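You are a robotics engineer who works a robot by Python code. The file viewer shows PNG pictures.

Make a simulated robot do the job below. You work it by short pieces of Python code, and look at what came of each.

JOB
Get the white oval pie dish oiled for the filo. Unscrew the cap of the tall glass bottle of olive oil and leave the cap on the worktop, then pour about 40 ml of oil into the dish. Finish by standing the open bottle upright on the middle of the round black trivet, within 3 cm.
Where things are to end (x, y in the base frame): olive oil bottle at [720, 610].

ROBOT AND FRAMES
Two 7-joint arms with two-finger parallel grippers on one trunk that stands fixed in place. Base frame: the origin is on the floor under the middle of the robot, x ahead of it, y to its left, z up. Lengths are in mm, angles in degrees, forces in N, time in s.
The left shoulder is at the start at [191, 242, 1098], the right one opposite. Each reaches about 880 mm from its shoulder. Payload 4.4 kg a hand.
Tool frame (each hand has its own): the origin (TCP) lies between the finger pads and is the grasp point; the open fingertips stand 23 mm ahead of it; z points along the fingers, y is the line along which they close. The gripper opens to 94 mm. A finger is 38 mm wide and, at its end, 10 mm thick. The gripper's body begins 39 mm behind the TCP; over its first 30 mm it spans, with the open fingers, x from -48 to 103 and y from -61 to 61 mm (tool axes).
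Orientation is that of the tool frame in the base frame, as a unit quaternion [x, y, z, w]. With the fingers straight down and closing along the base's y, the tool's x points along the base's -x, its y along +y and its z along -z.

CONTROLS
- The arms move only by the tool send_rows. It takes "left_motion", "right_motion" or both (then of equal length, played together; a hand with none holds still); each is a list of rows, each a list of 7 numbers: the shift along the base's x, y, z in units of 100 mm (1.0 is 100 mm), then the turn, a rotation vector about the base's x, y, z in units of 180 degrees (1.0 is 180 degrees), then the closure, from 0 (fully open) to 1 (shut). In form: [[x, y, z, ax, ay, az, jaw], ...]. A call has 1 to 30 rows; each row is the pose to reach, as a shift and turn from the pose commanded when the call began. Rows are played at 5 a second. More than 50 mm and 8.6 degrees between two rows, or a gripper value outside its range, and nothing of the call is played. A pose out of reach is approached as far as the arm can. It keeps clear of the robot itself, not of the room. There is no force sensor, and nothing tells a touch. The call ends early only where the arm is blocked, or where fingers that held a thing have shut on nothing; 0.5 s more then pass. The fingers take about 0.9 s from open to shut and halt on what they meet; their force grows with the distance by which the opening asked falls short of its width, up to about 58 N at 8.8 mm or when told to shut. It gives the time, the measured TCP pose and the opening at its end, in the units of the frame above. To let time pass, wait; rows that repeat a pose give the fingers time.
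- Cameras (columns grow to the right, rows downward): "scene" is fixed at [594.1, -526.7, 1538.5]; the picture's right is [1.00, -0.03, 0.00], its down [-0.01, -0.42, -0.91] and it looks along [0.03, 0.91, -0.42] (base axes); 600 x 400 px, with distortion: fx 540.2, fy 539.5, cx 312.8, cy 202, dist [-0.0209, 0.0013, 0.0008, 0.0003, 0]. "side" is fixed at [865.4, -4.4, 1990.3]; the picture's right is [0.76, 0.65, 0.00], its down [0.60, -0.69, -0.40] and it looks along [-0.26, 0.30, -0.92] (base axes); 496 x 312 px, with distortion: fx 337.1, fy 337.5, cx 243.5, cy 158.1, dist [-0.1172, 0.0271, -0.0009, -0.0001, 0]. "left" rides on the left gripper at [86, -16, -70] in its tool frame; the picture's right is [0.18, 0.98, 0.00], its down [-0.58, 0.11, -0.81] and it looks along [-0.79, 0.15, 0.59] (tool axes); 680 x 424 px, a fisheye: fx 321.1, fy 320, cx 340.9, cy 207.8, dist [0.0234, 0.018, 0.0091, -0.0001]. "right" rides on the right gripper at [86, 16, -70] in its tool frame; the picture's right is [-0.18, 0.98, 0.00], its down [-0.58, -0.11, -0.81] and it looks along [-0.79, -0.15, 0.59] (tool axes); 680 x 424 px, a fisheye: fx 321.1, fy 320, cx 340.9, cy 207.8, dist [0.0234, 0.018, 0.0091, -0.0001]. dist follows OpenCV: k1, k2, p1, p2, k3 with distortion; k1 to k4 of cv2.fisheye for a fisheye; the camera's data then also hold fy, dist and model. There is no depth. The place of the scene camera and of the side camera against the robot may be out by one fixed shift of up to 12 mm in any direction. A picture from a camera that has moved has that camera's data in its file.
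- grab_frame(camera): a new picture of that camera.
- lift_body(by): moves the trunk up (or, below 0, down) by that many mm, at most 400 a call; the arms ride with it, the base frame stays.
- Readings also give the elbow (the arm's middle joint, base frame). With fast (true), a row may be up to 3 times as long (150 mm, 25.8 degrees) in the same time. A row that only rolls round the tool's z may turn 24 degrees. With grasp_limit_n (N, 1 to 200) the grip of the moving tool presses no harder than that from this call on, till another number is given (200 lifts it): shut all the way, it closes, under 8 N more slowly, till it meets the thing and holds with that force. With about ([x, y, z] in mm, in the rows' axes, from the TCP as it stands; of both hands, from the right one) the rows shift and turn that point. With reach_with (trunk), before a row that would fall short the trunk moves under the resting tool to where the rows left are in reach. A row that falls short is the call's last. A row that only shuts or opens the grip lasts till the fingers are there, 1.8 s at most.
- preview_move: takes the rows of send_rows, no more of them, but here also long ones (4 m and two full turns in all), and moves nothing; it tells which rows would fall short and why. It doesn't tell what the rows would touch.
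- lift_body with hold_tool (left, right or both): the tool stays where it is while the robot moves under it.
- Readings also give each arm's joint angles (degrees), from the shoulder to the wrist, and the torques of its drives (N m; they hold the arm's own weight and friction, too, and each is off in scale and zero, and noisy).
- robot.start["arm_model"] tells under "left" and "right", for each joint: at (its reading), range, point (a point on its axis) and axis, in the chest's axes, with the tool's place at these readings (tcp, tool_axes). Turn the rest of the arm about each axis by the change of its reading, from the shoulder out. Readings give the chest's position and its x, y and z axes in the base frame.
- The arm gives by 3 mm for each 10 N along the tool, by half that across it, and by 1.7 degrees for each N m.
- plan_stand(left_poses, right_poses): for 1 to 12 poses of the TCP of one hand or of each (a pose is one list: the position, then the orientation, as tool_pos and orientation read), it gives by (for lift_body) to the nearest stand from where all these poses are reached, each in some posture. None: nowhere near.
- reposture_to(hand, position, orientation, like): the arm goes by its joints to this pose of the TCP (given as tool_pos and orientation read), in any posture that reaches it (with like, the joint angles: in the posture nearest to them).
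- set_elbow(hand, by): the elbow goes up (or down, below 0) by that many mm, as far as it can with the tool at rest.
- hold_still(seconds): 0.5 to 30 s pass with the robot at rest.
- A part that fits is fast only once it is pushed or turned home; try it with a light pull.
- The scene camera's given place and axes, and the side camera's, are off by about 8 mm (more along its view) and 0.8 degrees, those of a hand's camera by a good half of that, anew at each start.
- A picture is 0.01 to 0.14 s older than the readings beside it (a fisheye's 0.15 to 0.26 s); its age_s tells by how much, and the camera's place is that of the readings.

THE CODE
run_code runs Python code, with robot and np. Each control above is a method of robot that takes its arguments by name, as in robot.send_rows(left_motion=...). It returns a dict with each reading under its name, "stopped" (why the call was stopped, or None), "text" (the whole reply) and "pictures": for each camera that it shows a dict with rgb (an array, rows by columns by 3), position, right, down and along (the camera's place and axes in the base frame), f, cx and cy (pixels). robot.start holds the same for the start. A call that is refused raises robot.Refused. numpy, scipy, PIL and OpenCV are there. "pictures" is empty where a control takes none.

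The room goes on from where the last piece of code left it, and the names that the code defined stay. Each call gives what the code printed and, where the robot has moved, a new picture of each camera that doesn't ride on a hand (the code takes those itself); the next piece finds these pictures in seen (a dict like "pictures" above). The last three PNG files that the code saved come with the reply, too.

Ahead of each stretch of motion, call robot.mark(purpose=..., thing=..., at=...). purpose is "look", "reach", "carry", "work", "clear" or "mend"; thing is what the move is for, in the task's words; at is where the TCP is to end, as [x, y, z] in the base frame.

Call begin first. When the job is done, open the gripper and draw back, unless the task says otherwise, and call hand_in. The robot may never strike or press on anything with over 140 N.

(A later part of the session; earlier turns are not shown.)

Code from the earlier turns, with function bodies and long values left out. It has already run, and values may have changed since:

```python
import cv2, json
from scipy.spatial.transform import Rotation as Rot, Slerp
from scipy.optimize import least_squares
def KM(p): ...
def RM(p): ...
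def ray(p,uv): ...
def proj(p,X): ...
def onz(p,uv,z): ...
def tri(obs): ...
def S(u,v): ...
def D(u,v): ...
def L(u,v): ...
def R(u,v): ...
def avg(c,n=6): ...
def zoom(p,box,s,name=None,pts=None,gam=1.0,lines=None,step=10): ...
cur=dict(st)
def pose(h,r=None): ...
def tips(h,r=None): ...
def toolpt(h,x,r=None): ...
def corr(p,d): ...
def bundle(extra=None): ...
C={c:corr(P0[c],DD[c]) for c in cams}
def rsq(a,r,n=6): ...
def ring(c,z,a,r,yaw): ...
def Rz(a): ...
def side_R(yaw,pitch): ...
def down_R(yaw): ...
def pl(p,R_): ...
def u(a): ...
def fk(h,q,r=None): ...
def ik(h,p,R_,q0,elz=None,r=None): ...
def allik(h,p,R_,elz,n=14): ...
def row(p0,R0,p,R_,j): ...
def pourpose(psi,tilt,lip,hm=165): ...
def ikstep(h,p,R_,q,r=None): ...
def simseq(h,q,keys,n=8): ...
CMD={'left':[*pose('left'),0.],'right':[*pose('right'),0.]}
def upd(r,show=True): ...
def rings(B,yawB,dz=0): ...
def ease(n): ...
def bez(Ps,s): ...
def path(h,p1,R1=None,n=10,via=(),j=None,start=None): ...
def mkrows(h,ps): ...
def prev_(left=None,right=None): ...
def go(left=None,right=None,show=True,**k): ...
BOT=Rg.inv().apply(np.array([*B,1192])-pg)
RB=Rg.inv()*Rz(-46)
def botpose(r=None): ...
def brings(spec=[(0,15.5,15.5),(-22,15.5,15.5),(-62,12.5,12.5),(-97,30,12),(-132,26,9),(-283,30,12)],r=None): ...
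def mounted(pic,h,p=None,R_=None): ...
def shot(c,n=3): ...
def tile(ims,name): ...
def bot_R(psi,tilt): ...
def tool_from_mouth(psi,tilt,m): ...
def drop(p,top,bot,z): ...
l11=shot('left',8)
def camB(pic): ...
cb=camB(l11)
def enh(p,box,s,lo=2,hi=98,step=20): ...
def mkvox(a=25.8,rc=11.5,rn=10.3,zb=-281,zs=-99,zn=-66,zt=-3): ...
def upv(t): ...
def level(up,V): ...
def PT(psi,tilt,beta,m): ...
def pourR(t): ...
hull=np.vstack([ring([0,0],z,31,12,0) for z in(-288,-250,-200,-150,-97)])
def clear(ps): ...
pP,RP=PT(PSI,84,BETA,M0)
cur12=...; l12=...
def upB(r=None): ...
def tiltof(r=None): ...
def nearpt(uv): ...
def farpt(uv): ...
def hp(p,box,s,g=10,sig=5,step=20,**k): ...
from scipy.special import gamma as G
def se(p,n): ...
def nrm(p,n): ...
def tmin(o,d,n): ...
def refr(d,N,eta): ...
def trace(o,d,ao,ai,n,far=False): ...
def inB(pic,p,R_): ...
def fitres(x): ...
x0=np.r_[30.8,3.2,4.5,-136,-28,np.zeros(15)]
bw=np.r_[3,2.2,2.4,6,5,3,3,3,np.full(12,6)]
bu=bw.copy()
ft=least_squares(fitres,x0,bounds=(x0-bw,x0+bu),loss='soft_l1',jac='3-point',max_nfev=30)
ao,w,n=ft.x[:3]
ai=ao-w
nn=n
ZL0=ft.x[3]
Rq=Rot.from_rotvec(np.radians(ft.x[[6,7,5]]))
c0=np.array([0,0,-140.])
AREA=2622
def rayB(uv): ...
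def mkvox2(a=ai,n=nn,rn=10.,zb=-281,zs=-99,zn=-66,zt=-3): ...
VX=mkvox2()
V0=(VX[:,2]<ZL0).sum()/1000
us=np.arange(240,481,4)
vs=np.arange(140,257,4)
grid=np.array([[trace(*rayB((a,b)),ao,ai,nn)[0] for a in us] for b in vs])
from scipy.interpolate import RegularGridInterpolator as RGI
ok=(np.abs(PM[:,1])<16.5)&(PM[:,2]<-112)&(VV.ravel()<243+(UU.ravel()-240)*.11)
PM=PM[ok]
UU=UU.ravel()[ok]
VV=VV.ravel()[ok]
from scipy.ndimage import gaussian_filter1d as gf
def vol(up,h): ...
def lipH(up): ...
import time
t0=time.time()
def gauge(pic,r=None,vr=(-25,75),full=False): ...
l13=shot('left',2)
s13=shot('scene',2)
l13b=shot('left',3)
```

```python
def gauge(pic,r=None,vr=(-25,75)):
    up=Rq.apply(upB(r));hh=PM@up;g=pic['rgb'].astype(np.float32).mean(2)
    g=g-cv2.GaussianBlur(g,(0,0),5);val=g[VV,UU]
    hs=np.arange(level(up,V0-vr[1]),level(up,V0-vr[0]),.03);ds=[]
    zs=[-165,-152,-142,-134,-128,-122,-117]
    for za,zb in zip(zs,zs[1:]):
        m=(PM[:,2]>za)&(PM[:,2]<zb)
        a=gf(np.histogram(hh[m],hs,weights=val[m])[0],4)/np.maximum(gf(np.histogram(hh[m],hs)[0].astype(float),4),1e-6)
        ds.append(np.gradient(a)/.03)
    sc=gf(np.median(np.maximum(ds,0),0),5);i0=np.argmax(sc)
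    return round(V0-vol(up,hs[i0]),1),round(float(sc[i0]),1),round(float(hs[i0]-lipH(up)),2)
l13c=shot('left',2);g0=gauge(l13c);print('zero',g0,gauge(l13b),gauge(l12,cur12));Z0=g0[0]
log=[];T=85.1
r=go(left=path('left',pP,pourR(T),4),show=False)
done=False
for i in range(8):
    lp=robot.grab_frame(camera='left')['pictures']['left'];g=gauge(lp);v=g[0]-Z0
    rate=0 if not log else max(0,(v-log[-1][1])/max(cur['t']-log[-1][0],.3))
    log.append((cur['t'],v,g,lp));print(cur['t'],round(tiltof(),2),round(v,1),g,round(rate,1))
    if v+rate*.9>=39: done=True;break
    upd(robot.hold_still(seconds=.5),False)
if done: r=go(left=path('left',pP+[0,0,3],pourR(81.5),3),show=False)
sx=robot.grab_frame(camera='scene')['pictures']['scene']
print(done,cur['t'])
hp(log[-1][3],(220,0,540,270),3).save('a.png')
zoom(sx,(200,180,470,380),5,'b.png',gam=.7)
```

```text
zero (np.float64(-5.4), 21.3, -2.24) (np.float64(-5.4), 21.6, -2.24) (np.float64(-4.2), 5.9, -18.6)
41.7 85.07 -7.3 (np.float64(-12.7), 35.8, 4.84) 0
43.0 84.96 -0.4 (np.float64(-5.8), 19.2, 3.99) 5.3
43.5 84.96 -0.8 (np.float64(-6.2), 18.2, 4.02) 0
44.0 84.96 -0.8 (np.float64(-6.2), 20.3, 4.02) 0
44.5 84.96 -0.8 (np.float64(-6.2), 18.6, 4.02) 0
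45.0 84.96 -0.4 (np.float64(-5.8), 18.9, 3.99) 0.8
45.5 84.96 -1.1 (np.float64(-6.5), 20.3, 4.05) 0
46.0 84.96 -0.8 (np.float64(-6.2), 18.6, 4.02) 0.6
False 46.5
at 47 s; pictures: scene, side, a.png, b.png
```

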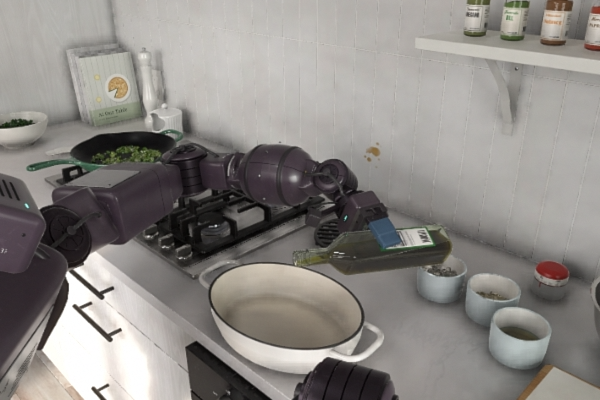

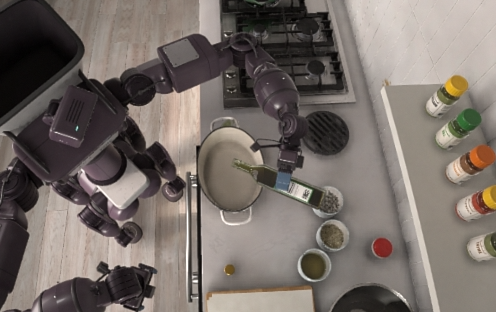

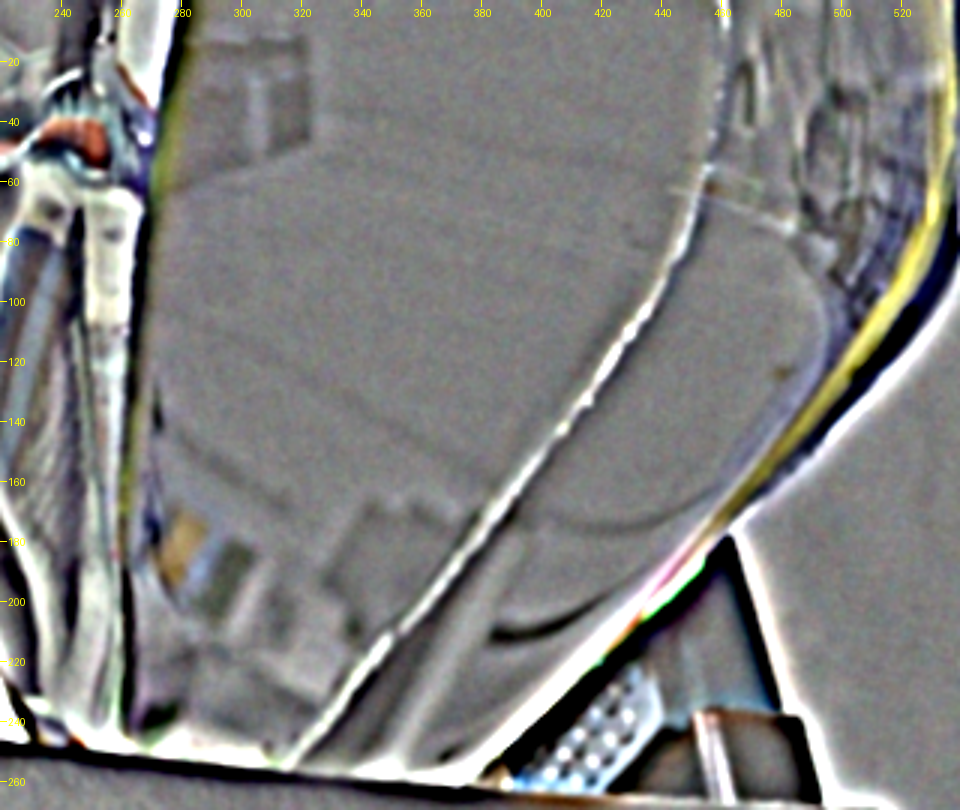

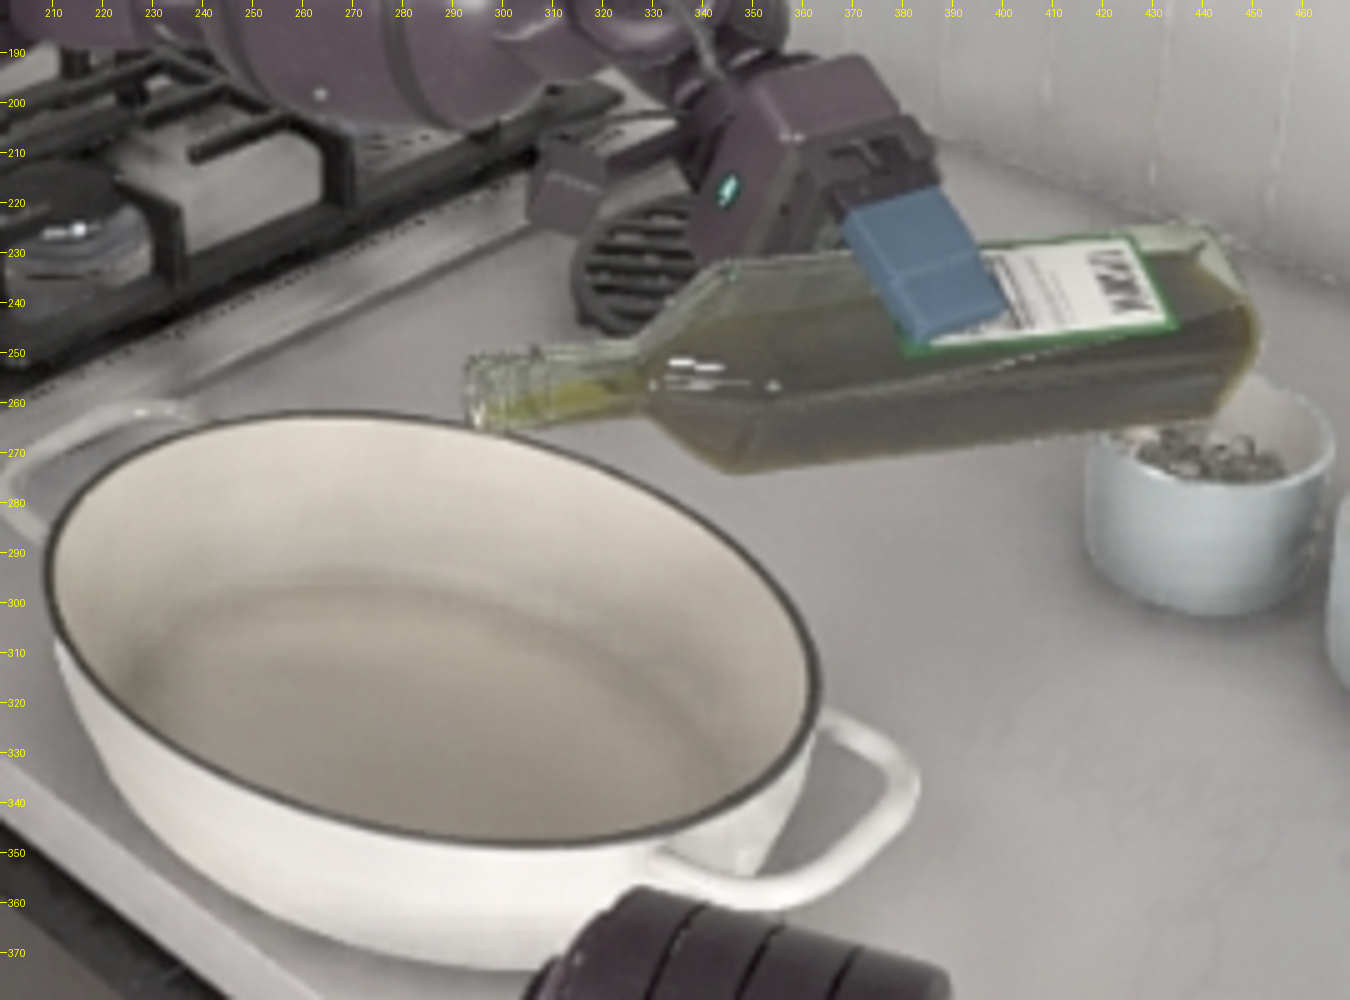

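```python
Z0=-6.2;log=[];T=86.5;pics=[]
r=go(left=path('left',pP,pourR(T),3),show=False)
done=False;moved=True;last=None
for i in range(30):
    lp=robot.grab_frame(camera='left')['pictures']['left'];g=gauge(lp);v=g[0]-Z0
    rate=None if (last is None or moved) else max(0,(v-last[1])/max(cur['t']-last[0],.3))
    last=None if moved else (cur['t'],v)
    log.append((cur['t'],v,g,lp));print(cur['t'],T,round(tiltof(),2),round(v,1),g,rate)
    if v+(rate if rate is not None else 4)*.9>=39 or g[1]<2.5: done=True;break
    if rate is not None and rate<2.5 and v<31 and T<88.4:
        T+=.6;rr=go(left=path('left',pP,pourR(T),2),show=False);moved=True
    else: rr=upd(robot.hold_still(seconds=.5),False);moved=False
    if rr['pictures']: pics.append(rr['pictures'])
sx=robot.grab_frame(camera='scene')['pictures']['scene'] if not done else None
r=go(left=path('left',pP+[0,0,2],pourR(83.5),3),show=False)
print(done,cur['t'])
s14=shot('scene',3);d14=shot('side',3);l14=shot('left',3);cur14=dict(cur);print(gauge(l14),tiltof())
hp(l14,(220,0,540,270),3).save('a.png')
zoom(s14,(200,180,470,380),5,'b.png',gam=.7)
zoom(d14,(185,110,285,230),7,'c.png',gam=.8)
```

```text
47.3 86.5 86.42 5.8 (np.float64(-0.4), 35.5, 7.57) None
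48.6 86.5 86.42 9.5 (np.float64(3.3), 28.5, 7.27) None
49.8 86.5 86.42 13.3 (np.float64(7.1), 23.8, 6.97) 3.1666666666666785
51.0 86.5 86.42 18.5 (np.float64(12.3), 24.7, 6.55) 4.333333333333322
52.3 86.5 86.42 25.0 (np.float64(18.8), 22.3, 6.04) 5.000000000000011
53.5 86.5 86.42 26.9 (np.float64(20.7), 15.2, 5.89) 1.5833333333333284
54.9 87.1 86.77 22.8 (np.float64(16.6), 26.3, 7.15) None
56.1 87.1 86.77 27.4 (np.float64(21.2), 20.6, 6.79) None
57.4 87.1 86.77 30.8 (np.float64(24.6), 19.3, 6.52) 2.6153846153846225
58.6 87.1 86.77 34.3 (np.float64(28.1), 20.9, 6.25) 2.9166666666666625
59.9 87.1 86.77 37.0 (np.float64(30.8), 21.2, 6.04) 2.076923076923078
61.1 87.1 86.77 39.7 (np.float64(33.5), 24.0, 5.83) 2.249999999999997
True 62.6
(np.float64(35.5), 18.9, -3.49) 83.53074931844803
at 64 s; pictures: scene, side, a.png, b.png, c.png
```

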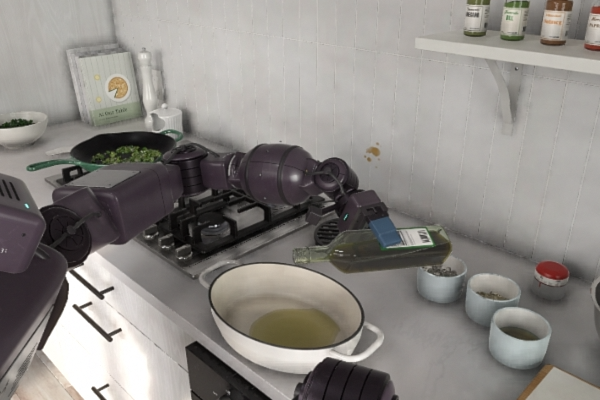

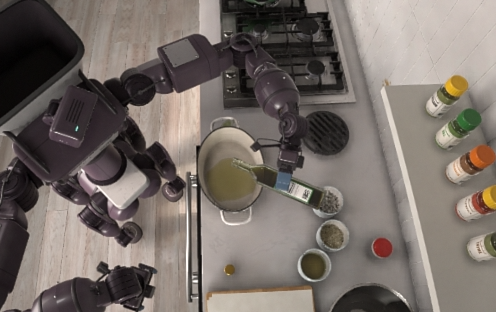

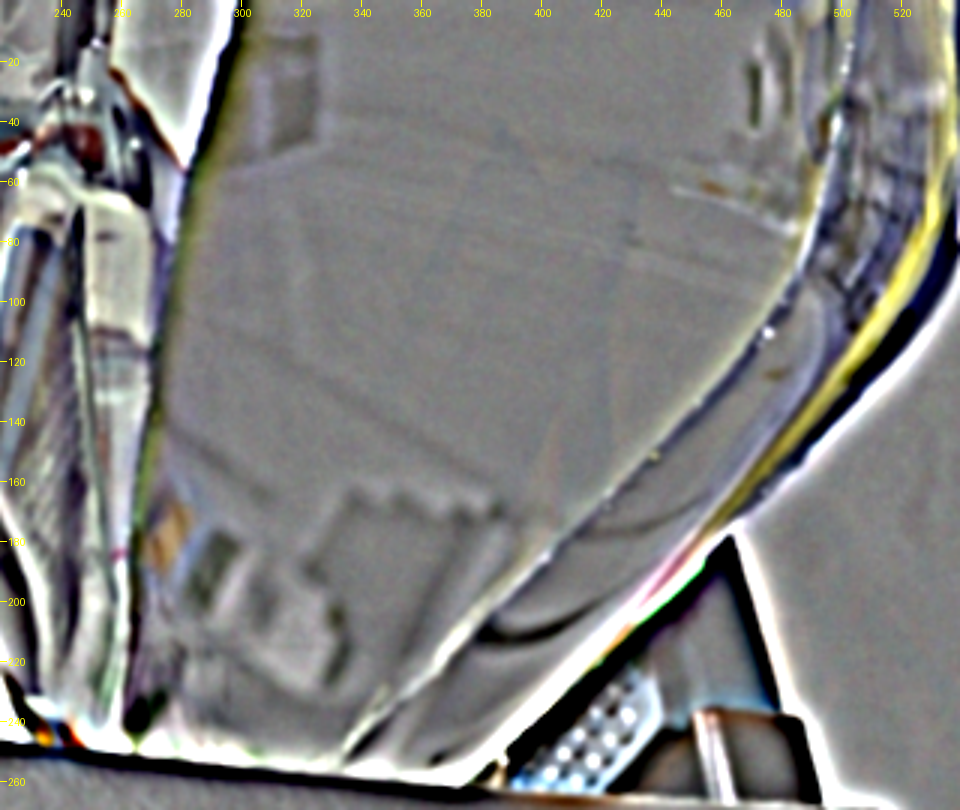

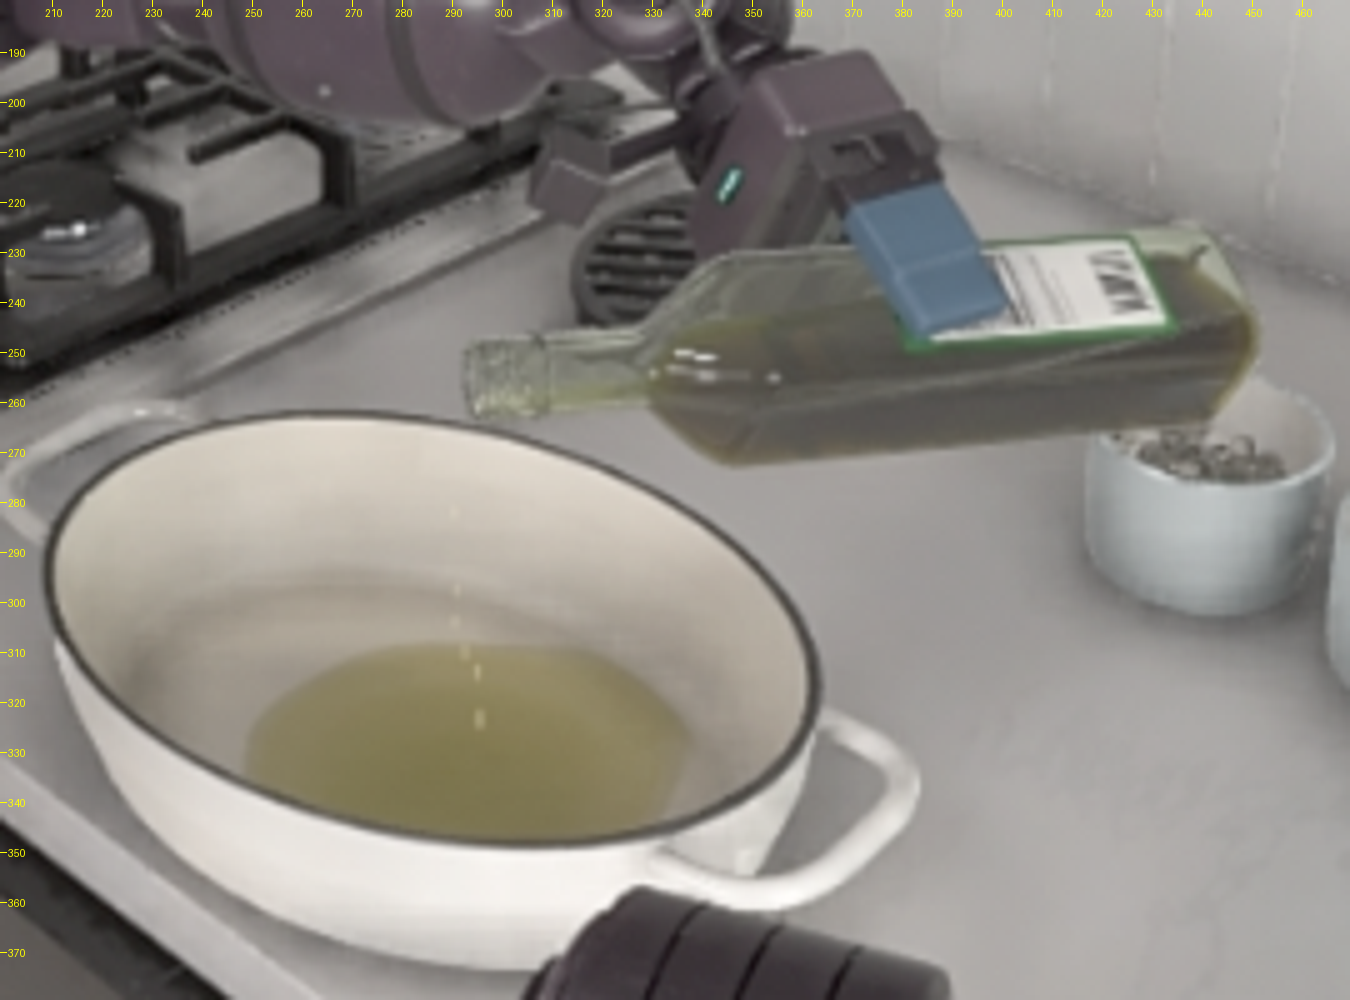

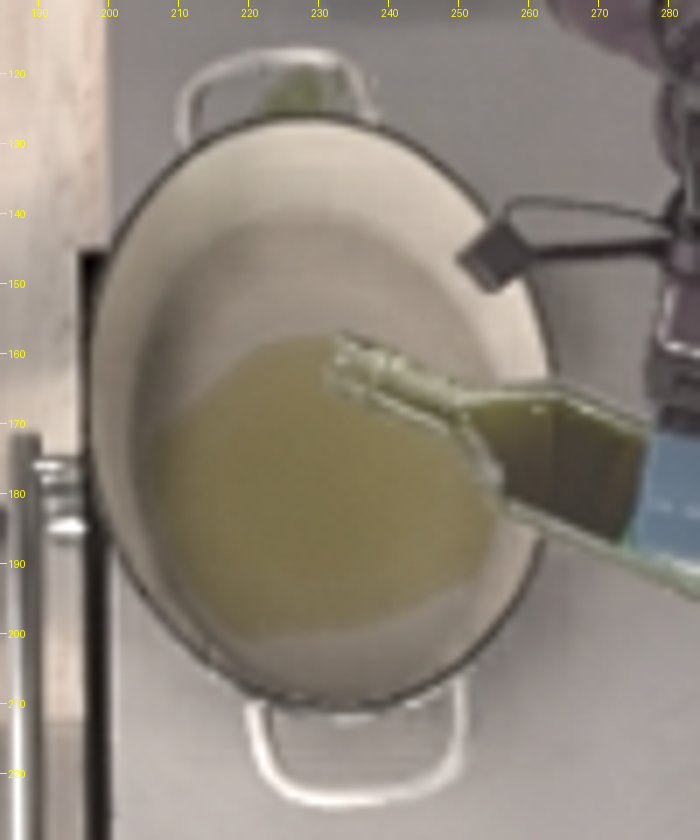

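```python
l15=shot('left',4);s15=shot('scene',2);print(gauge(l15))
# trivet outline fit
def edgepts(p,c,rad,thr=.5):
    g=cv2.GaussianBlur(p['rgb'].astype(np.float32).mean(2),(0,0),.5);out=[]
    from scipy.ndimage import map_coordinates as mc
    for a in np.arange(0,360,10):
        W=np.array([np.array(c)+r_*u(a) for r_ in np.arange(rad-14,rad+30,.5)]);uv=proj(p,W);v=mc(g,[uv[:,1],uv[:,0]],order=1);out.append(uv[np.argmax(np.gradient(gf(v,2)))])
    return np.array(out)
TR=np.array([717,611,918.])
tile([zoom(C['scene'],(305,205,400,270),8,None,gam=.6,lines=[proj(C['scene'],ring(TR,z,87,87,0)) for z in(920,903)]),zoom(C['side'],(292,100,358,165),8,None,gam=.6,lines=[proj(C['side'],ring(TR,920,87,87,0))])],'a.png')
zoom(s15,(200,180,470,380),4,'b.png',gam=.7)
qc=np.array(cur['left_joint angles'])
for yw in(-45,-30,-10):
    pT=np.array([719,610,1046])-7.5*u(yw);print(yw)
    simseq('left',qc,[('45',[700,320,1105],pourR(45)),('up',[715,450,1110],side_R(-55,12)),('over',pT+[0,0,15],side_R(yw,12)),('set',pT,side_R(yw,12)),('back',pT-100*u(yw)+[0,0,50],side_R(yw,12))],10)
```

```text
(np.float64(35.5), 18.4, -3.49)
-45
45 [ 700.  320. 1105.] [  73.   89.  -31.   94.  -34.   67. -109.] [ 359.  579. 1117.]
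up [ 715.  450. 1110.] [ 50. 105. -28.  91.   3.  46. -88.] [ 279.  598. 1177.]
over [ 714.  615. 1061.] [ 45. 101. -31.  66.   7.  60. -95.] [ 282.  603. 1148.]
set [ 714.  615. 1046.] [ 44. 100. -31.  66.   7.  60. -96.] [ 283.  603. 1141.]
back [ 643.  686. 1096.] [  31.  112.  -34.   60.   26.   75. -103.] [ 260.  595. 1206.]
-30
45 [ 700.  320. 1105.] [  73.   89.  -31.   94.  -34.   67. -109.] [ 359.  579. 1117.]
up [ 715.  450. 1110.] [ 50. 105. -28.  91.   3.  46. -88.] [ 279.  598. 1177.]
over [ 713.  614. 1061.] [  38.  111.  -35.   79.   31.   41. -108.] [ 261.  595. 1205.]
set [ 713.  614. 1046.] [  37.  110.  -35.   79.   31.   41. -110.] [ 263.  597. 1196.]
back [ 626.  664. 1096.] [  35.  127.  -54.   82.   53.   60. -119.] [ 239.  562. 1288.]
-10
45 [ 700.  320. 1105.] [  73.   89.  -31.   94.  -34.   67. -109.] [ 359.  579. 1117.]
up [ 715.  450. 1110.] [ 50. 105. -28.  91.   3.  46. -88.] [ 279.  598. 1177.]
over [ 712.  611. 1061.] [  50.  117.  -50.   94.   71.   20. -140.] [ 244.  586. 1239.]
set [ 712.  611. 1046.] [  50.  116.  -51.   93.   73.   21. -143.] [ 247.  589. 1231.]
back [ 613.  629. 1096.] [  49.  135.  -64.  104.   78.   37. -140.] [ 195.  540. 1326.]
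at 64 s; pictures: a.png, b.png
```

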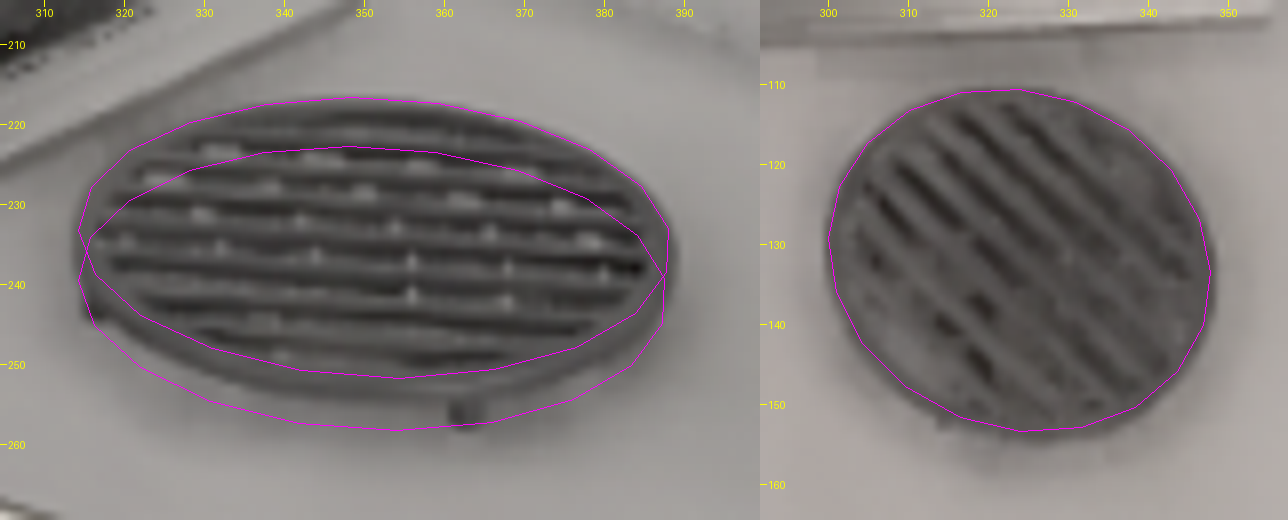

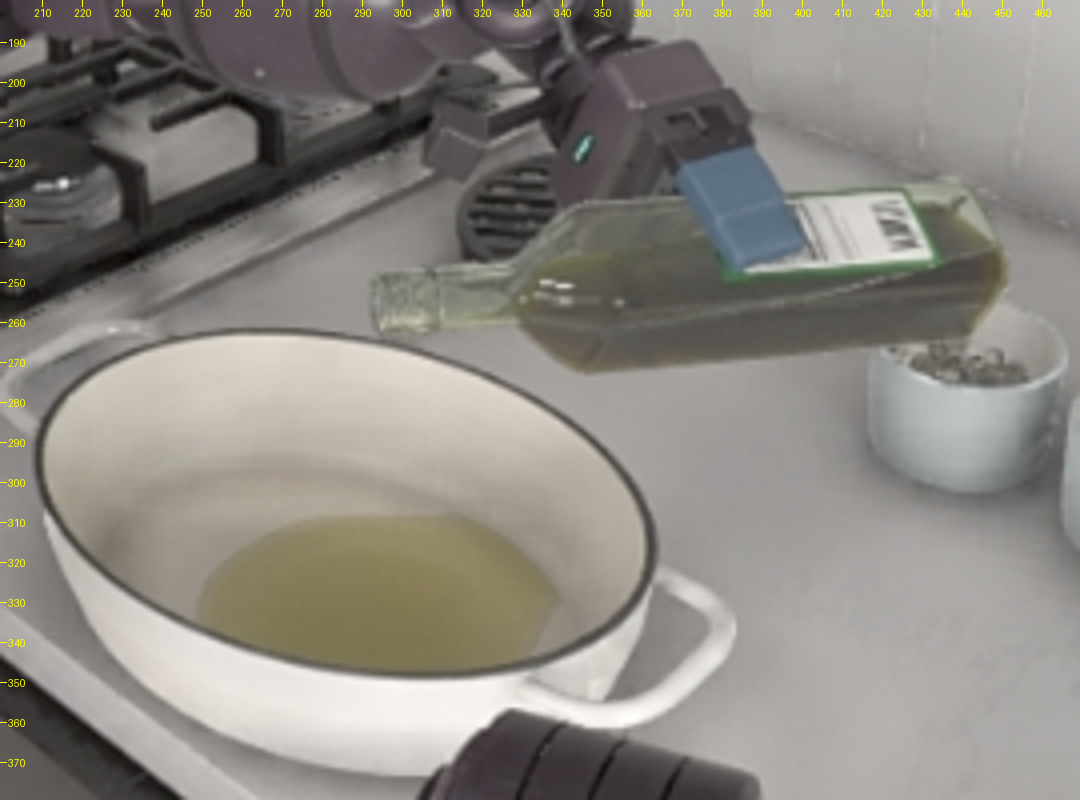

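```python
YT=-40;RT=side_R(YT,12);pT=np.array([718,610.5,1044.5])-7*u(YT)
p0,R0,_=CMD['left'];over=pT+[0,0,9];N=26
rv=(RT*R0.inv()).as_rotvec();sr=np.r_[ease(19),np.ones(N-19)]
ps=[(bez([p0,p0+[-5,0,120],[725,420,1120],over+[0,0,55],over],s),Rot.from_rotvec(rv*k)*R0,1.) for s,k in zip(ease(N),sr)]
print(clear(ps));print([round((p+R_.apply(BOT)+(R_*RB).apply(hull))[:,2].min()) for p,R_,j in ps])
t=prev_(left=ps+[(pT,RT,1),(pT-100*u(YT)+[0,0,50],RT,1)])
if 'every row' in t and min(clear(ps))>20:
    robot.mark(purpose='carry',thing='olive oil bottle',at=[float(v) for v in pT])
    r=go(left=ps)
    s16=shot('scene',6);d16=shot('side',4);l16=shot('left',6);cur16=dict(cur)
    print(upB(),botpose()[0])
    tile([zoom(q,(140,0,560,280),2,None,gam=.6,step=20) for q in(l11,l16)],'a.png')
    tile([zoom(s16,(300,100,400,270),6,None,gam=.7,lines=[proj(s16,q) for q in brings([(-3,13.5,13.5),(-287,30,13)])]),zoom(d16,(285,60,375,170),8,None,gam=.7)],'b.png')
    hp(l16,(200,20,460,270),4.5).save('c.png')
```

```text
(np.float64(30.458294765293772), np.float64(38.363325893374736))
[995, 997, 1000, 1004, 1007, 1009, 1010, 1010, 1008, 1005, 1001, 997, 992, 988, 983, 979, 974, 968, 961, 954, 948, 942, 937, 932, 930, 929]
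every row is in reach
t: 69.6
left_tool_pos: [713.4, 615.4, 1053.3]
left_orientation: [0.729, -0.266, 0.592, 0.217]
left_opening: 61.7
left_joint angles: [35.2, 102.2, -23.1, 70.3, 10.2, 53.0, -96.8]
left_joint torques: [13.4, 30.65, 13.06, -3.3, 1.5, 0.21, 0.08]
left_elbow: [268.3, 605.4, 1155.7]
right_tool_pos: [639.8, -170.0, 1008.5]
right_orientation: [-0.216, 0.976, 0.001, -0.003]
right_opening: 91.5
right_joint angles: [118.9, 72.5, -81.4, 113.9, -78.6, 84.8, -137.8]
right_joint torques: [21.87, 5.79, 10.5, -1.54, 0.0, 0.11, -0.19]
right_elbow: [477.0, -477.9, 1196.7]
left joints allow a turn about the tool's z of: [110.0, -270.0]
trunk travel left (down, up): [-116.0, 272.0]
chest position: [152.9, -0.1, 1109.0]
chest axes: [[0.8823, -0.0002, -0.4708], [0.0, 1.0, -0.0003], [0.4708, 0.0003, 0.8823]]
[0. 0. 1.] [ 717.61  610.05 1216.72]
at 70 s; pictures: scene, side, a.png, b.png, c.png
```

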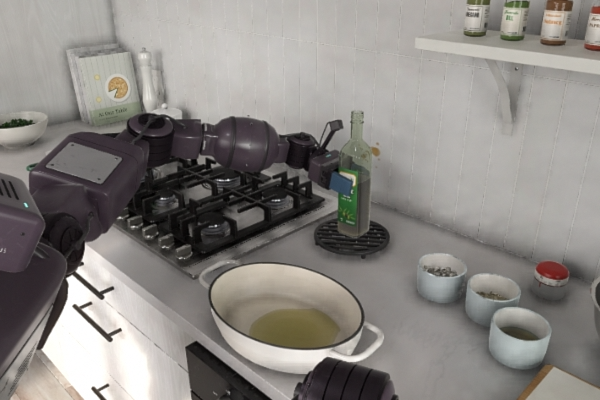

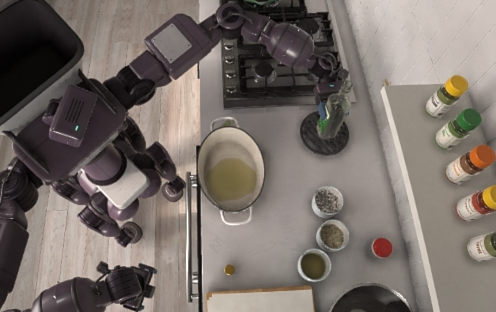

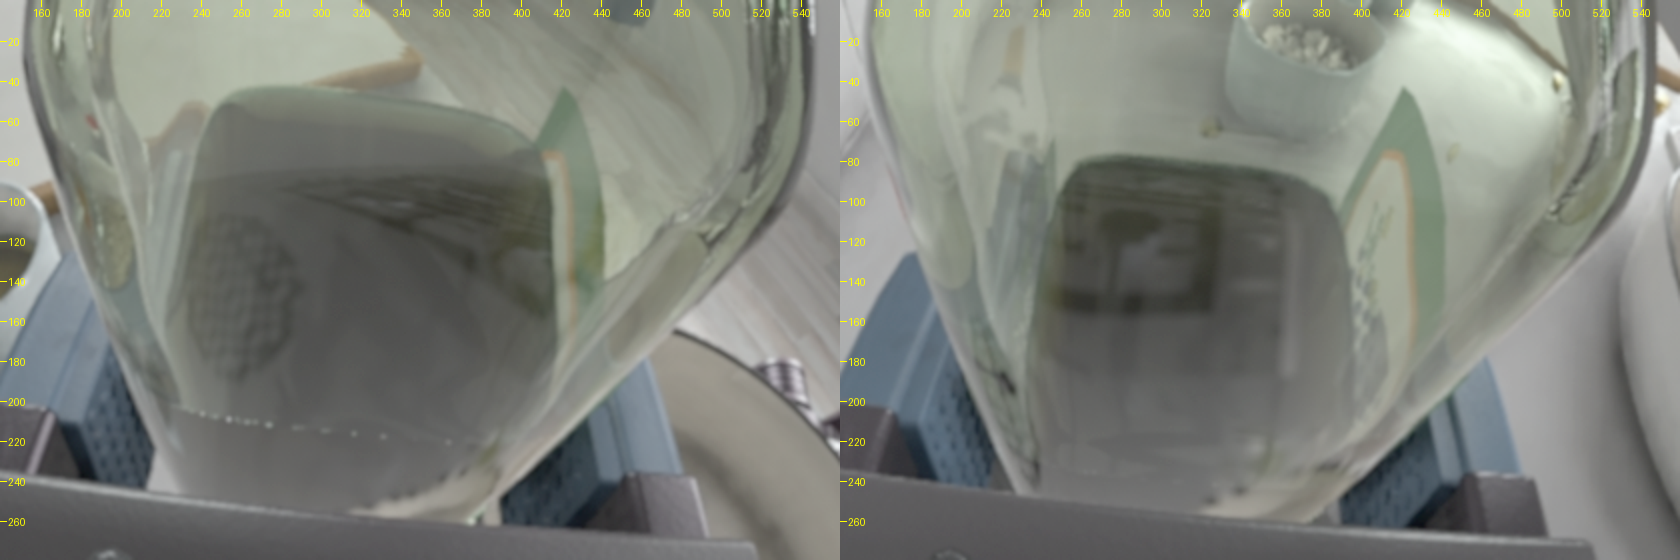

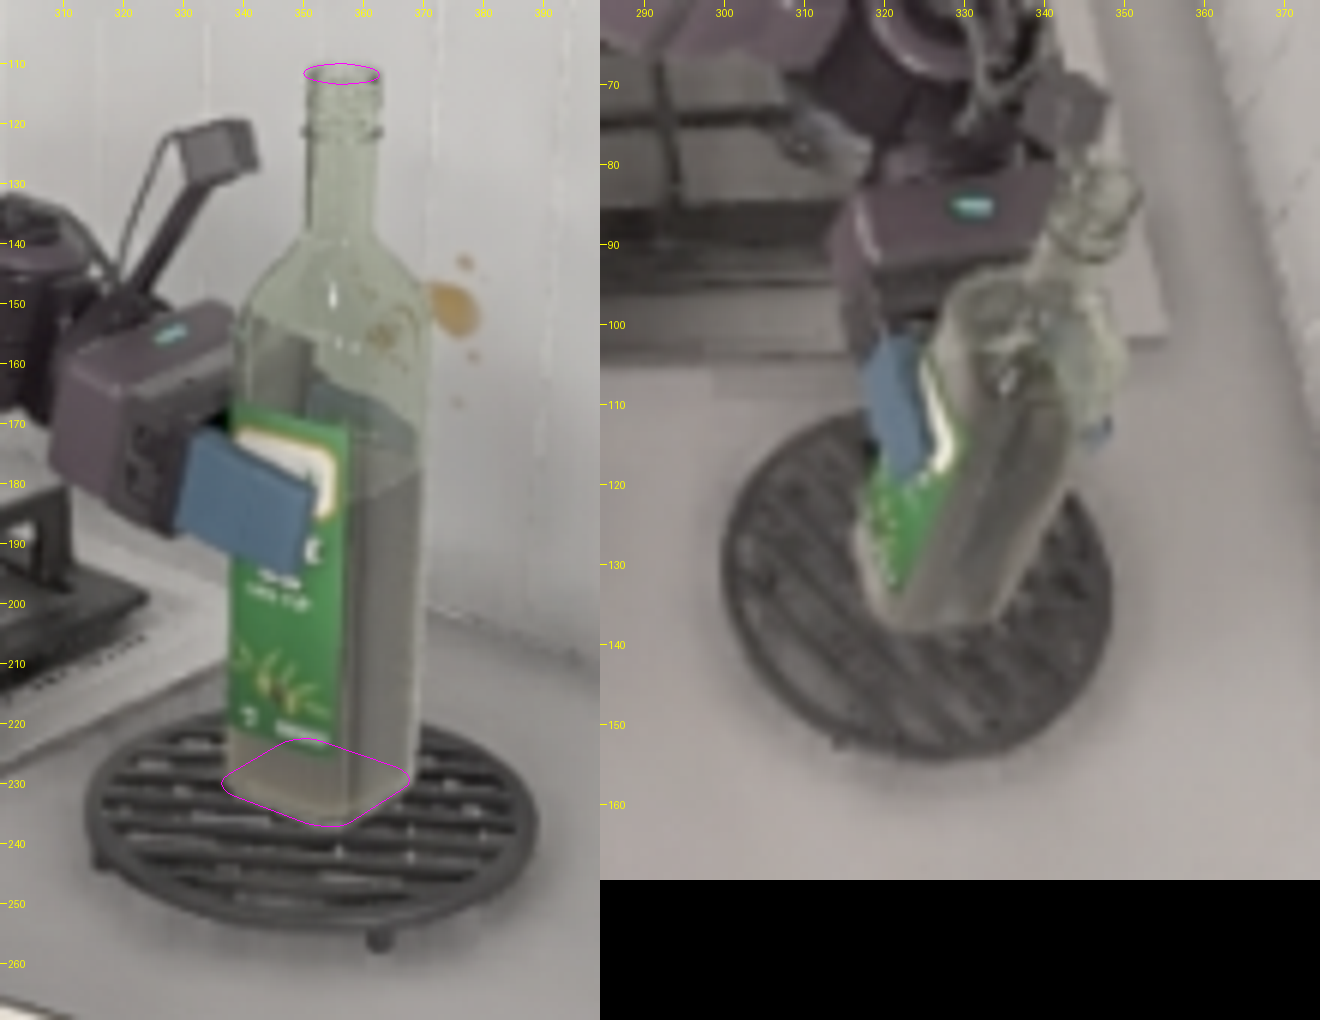

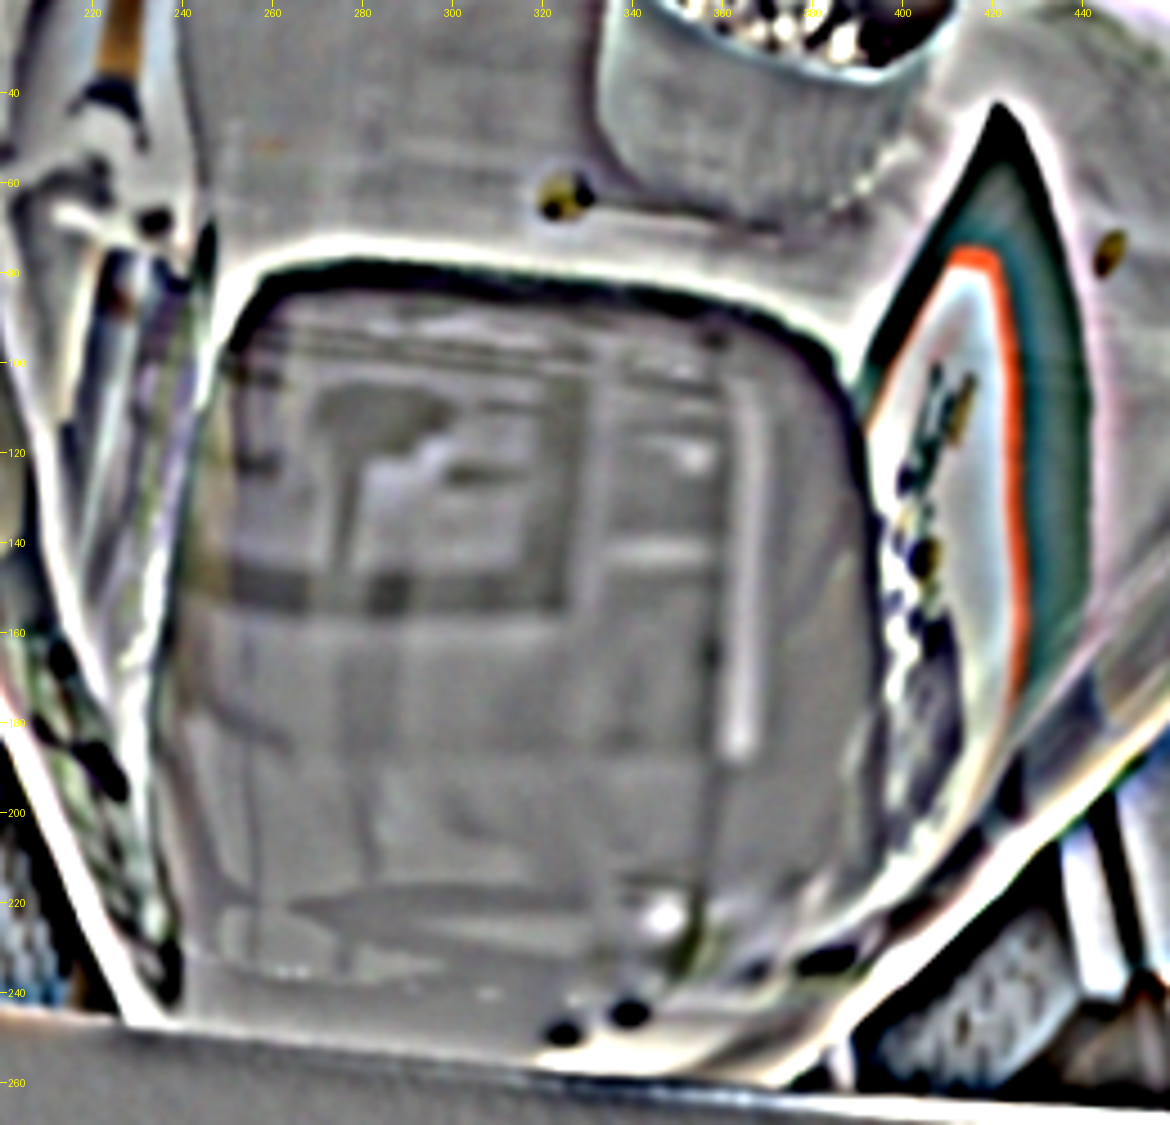

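```python
zn=np.array([trace(*rayB(uv),ao,ai,nn)[0][2] for uv in[(265,235.5),(291,238.8),(308,240.1)]]);zo=np.array([trace(*rayB(uv),ao,ai,nn)[0][2] for uv in[(276,212.7),(300,215.5),(323,217.3)]])
ml=(zo.mean()-zn.mean())*AREA/1000
print(zo,zn,'ml',ml,'far edge',(farpt((300,48.5))[2]-farpt((300,79))[2])*AREA/1000)
if 33<ml<50:
    r=go(left=path('left',pT-[0,0,1],n=4))
    s17=shot('scene',4)
    tile([zoom(q,(305,180,400,265),7,None,gam=.7) for q in(s16,s17)],'a.png')
```

```text
[-135.77 -135.99 -135.87] [-151.29 -151.57 -151.48] ml 40.83494276339819 far edge 33.68456501464094
t: 70.6
left_tool_pos: [711.3, 614.9, 1046.4]
left_orientation: [0.729, -0.267, 0.593, 0.215]
left_opening: 61.7
left_joint angles: [34.9, 101.4, -23.1, 70.3, 10.0, 52.8, -97.6]
left_joint torques: [10.29, 26.56, 9.64, -2.74, 0.53, 0.39, 0.09]
left_elbow: [272.4, 604.6, 1147.9]
right_tool_pos: [639.5, -170.3, 1008.4]
right_orientation: [-0.216, 0.976, 0.001, -0.003]
right_opening: 91.5
right_joint angles: [118.8, 72.4, -81.4, 113.8, -78.7, 84.8, -137.8]
right_joint torques: [21.79, 5.07, 10.28, -1.85, -0.09, 0.04, -0.22]
right_elbow: [477.0, -477.9, 1196.7]
left joints allow a turn about the tool's z of: [110.0, -270.0]
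trunk travel left (down, up): [-116.0, 272.0]
chest position: [151.9, -0.5, 1109.9]
chest axes: [[0.8829, 0.0, -0.4695], [0.0, 1.0, 0.0], [0.4695, -0.0001, 0.8829]]
at 71 s; pictures: scene, side, a.png
```

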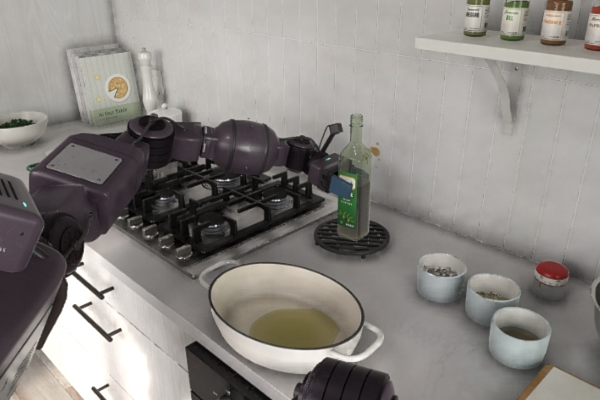

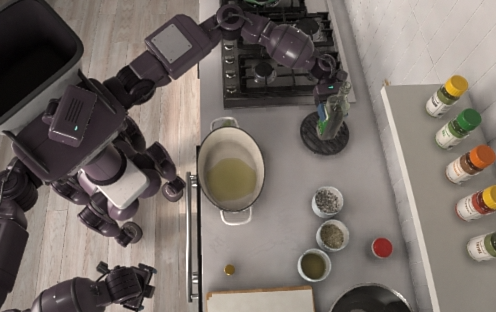

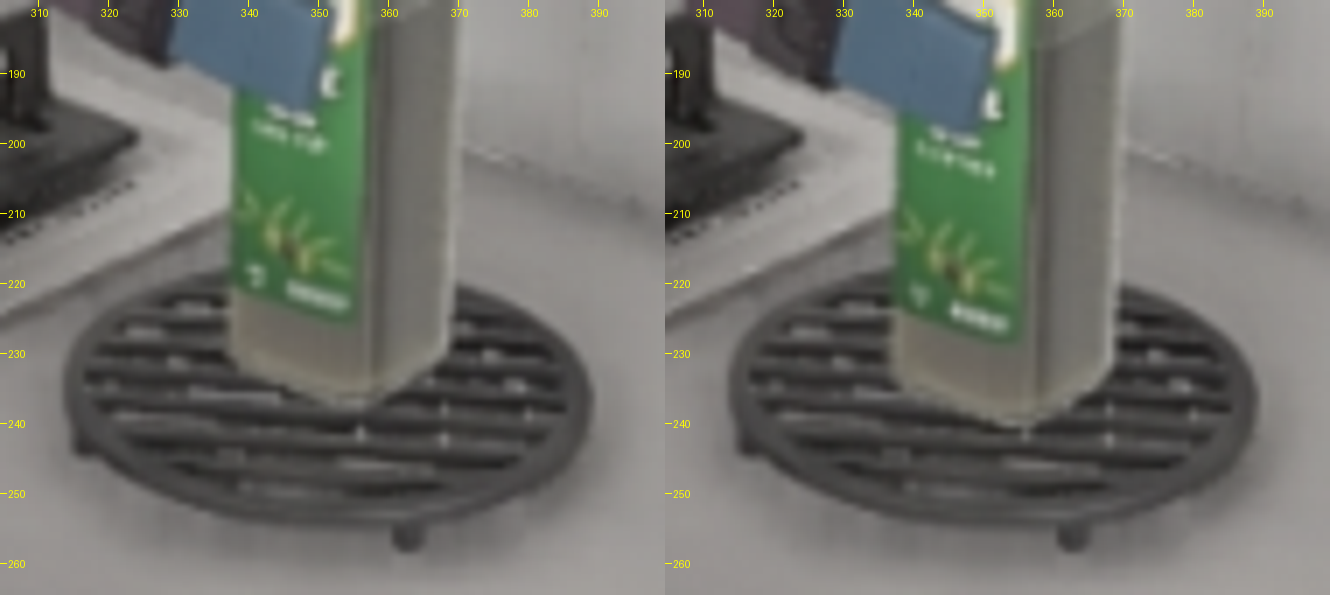

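```python
p0=CMD['left'][0];op=(p0,RT,0.)
end=p0-135*u(YT)+45*u(YT-90)+[0,0,75]
ps=[op]+path('left',end,RT,10,via=[p0-70*u(YT)+[0,0,8],p0-120*u(YT)+[0,0,30]],start=op)
t=prev_(left=ps)
if 'every row' in t:
    robot.mark(purpose='clear',thing='olive oil bottle',at=[float(v) for v in end])
    r=go(left=ps)
    s18=shot('scene',6);d18=shot('side',6);l18=shot('left',3)
    zoom(s18,(170,80,600,400),3.3,'a.png',gam=.8,step=50)
    tile([zoom(q,(180,0,420,312),3.2,None,gam=.8,step=50) for q in(C['side'],d18)],'b.png')
    zoom(l18,(0,0,680,424),2,'c.png',gam=.7,step=50)
```

```text
every row is in reach
t: 74.3
left_tool_pos: [581.2, 668.4, 1118.1]
left_orientation: [0.731, -0.266, 0.59, 0.217]
left_opening: 93.5
left_joint angles: [21.6, 132.4, -54.1, 78.3, 57.9, 80.5, -121.6]
left_joint torques: [5.96, 24.61, 4.78, -7.83, 0.71, 0.53, 0.1]
left_elbow: [259.0, 537.3, 1316.3]
right_tool_pos: [639.5, -170.3, 1008.6]
right_orientation: [-0.216, 0.976, 0.001, -0.003]
right_opening: 91.5
right_joint angles: [119.0, 72.5, -81.3, 113.9, -78.6, 84.9, -137.8]
right_joint torques: [22.29, 5.6, 10.57, -1.58, 0.03, 0.12, -0.15]
right_elbow: [476.6, -477.8, 1195.9]
left joints allow a turn about the tool's z of: [50.0, -300.0]
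trunk travel left (down, up): [-116.0, 272.0]
chest position: [152.6, 0.1, 1107.6]
chest axes: [[0.8819, 0.0, -0.4715], [0.0, 1.0, 0.0], [0.4715, 0.0, 0.8819]]
at 74 s; pictures: scene, side, a.png, b.png, c.png
```

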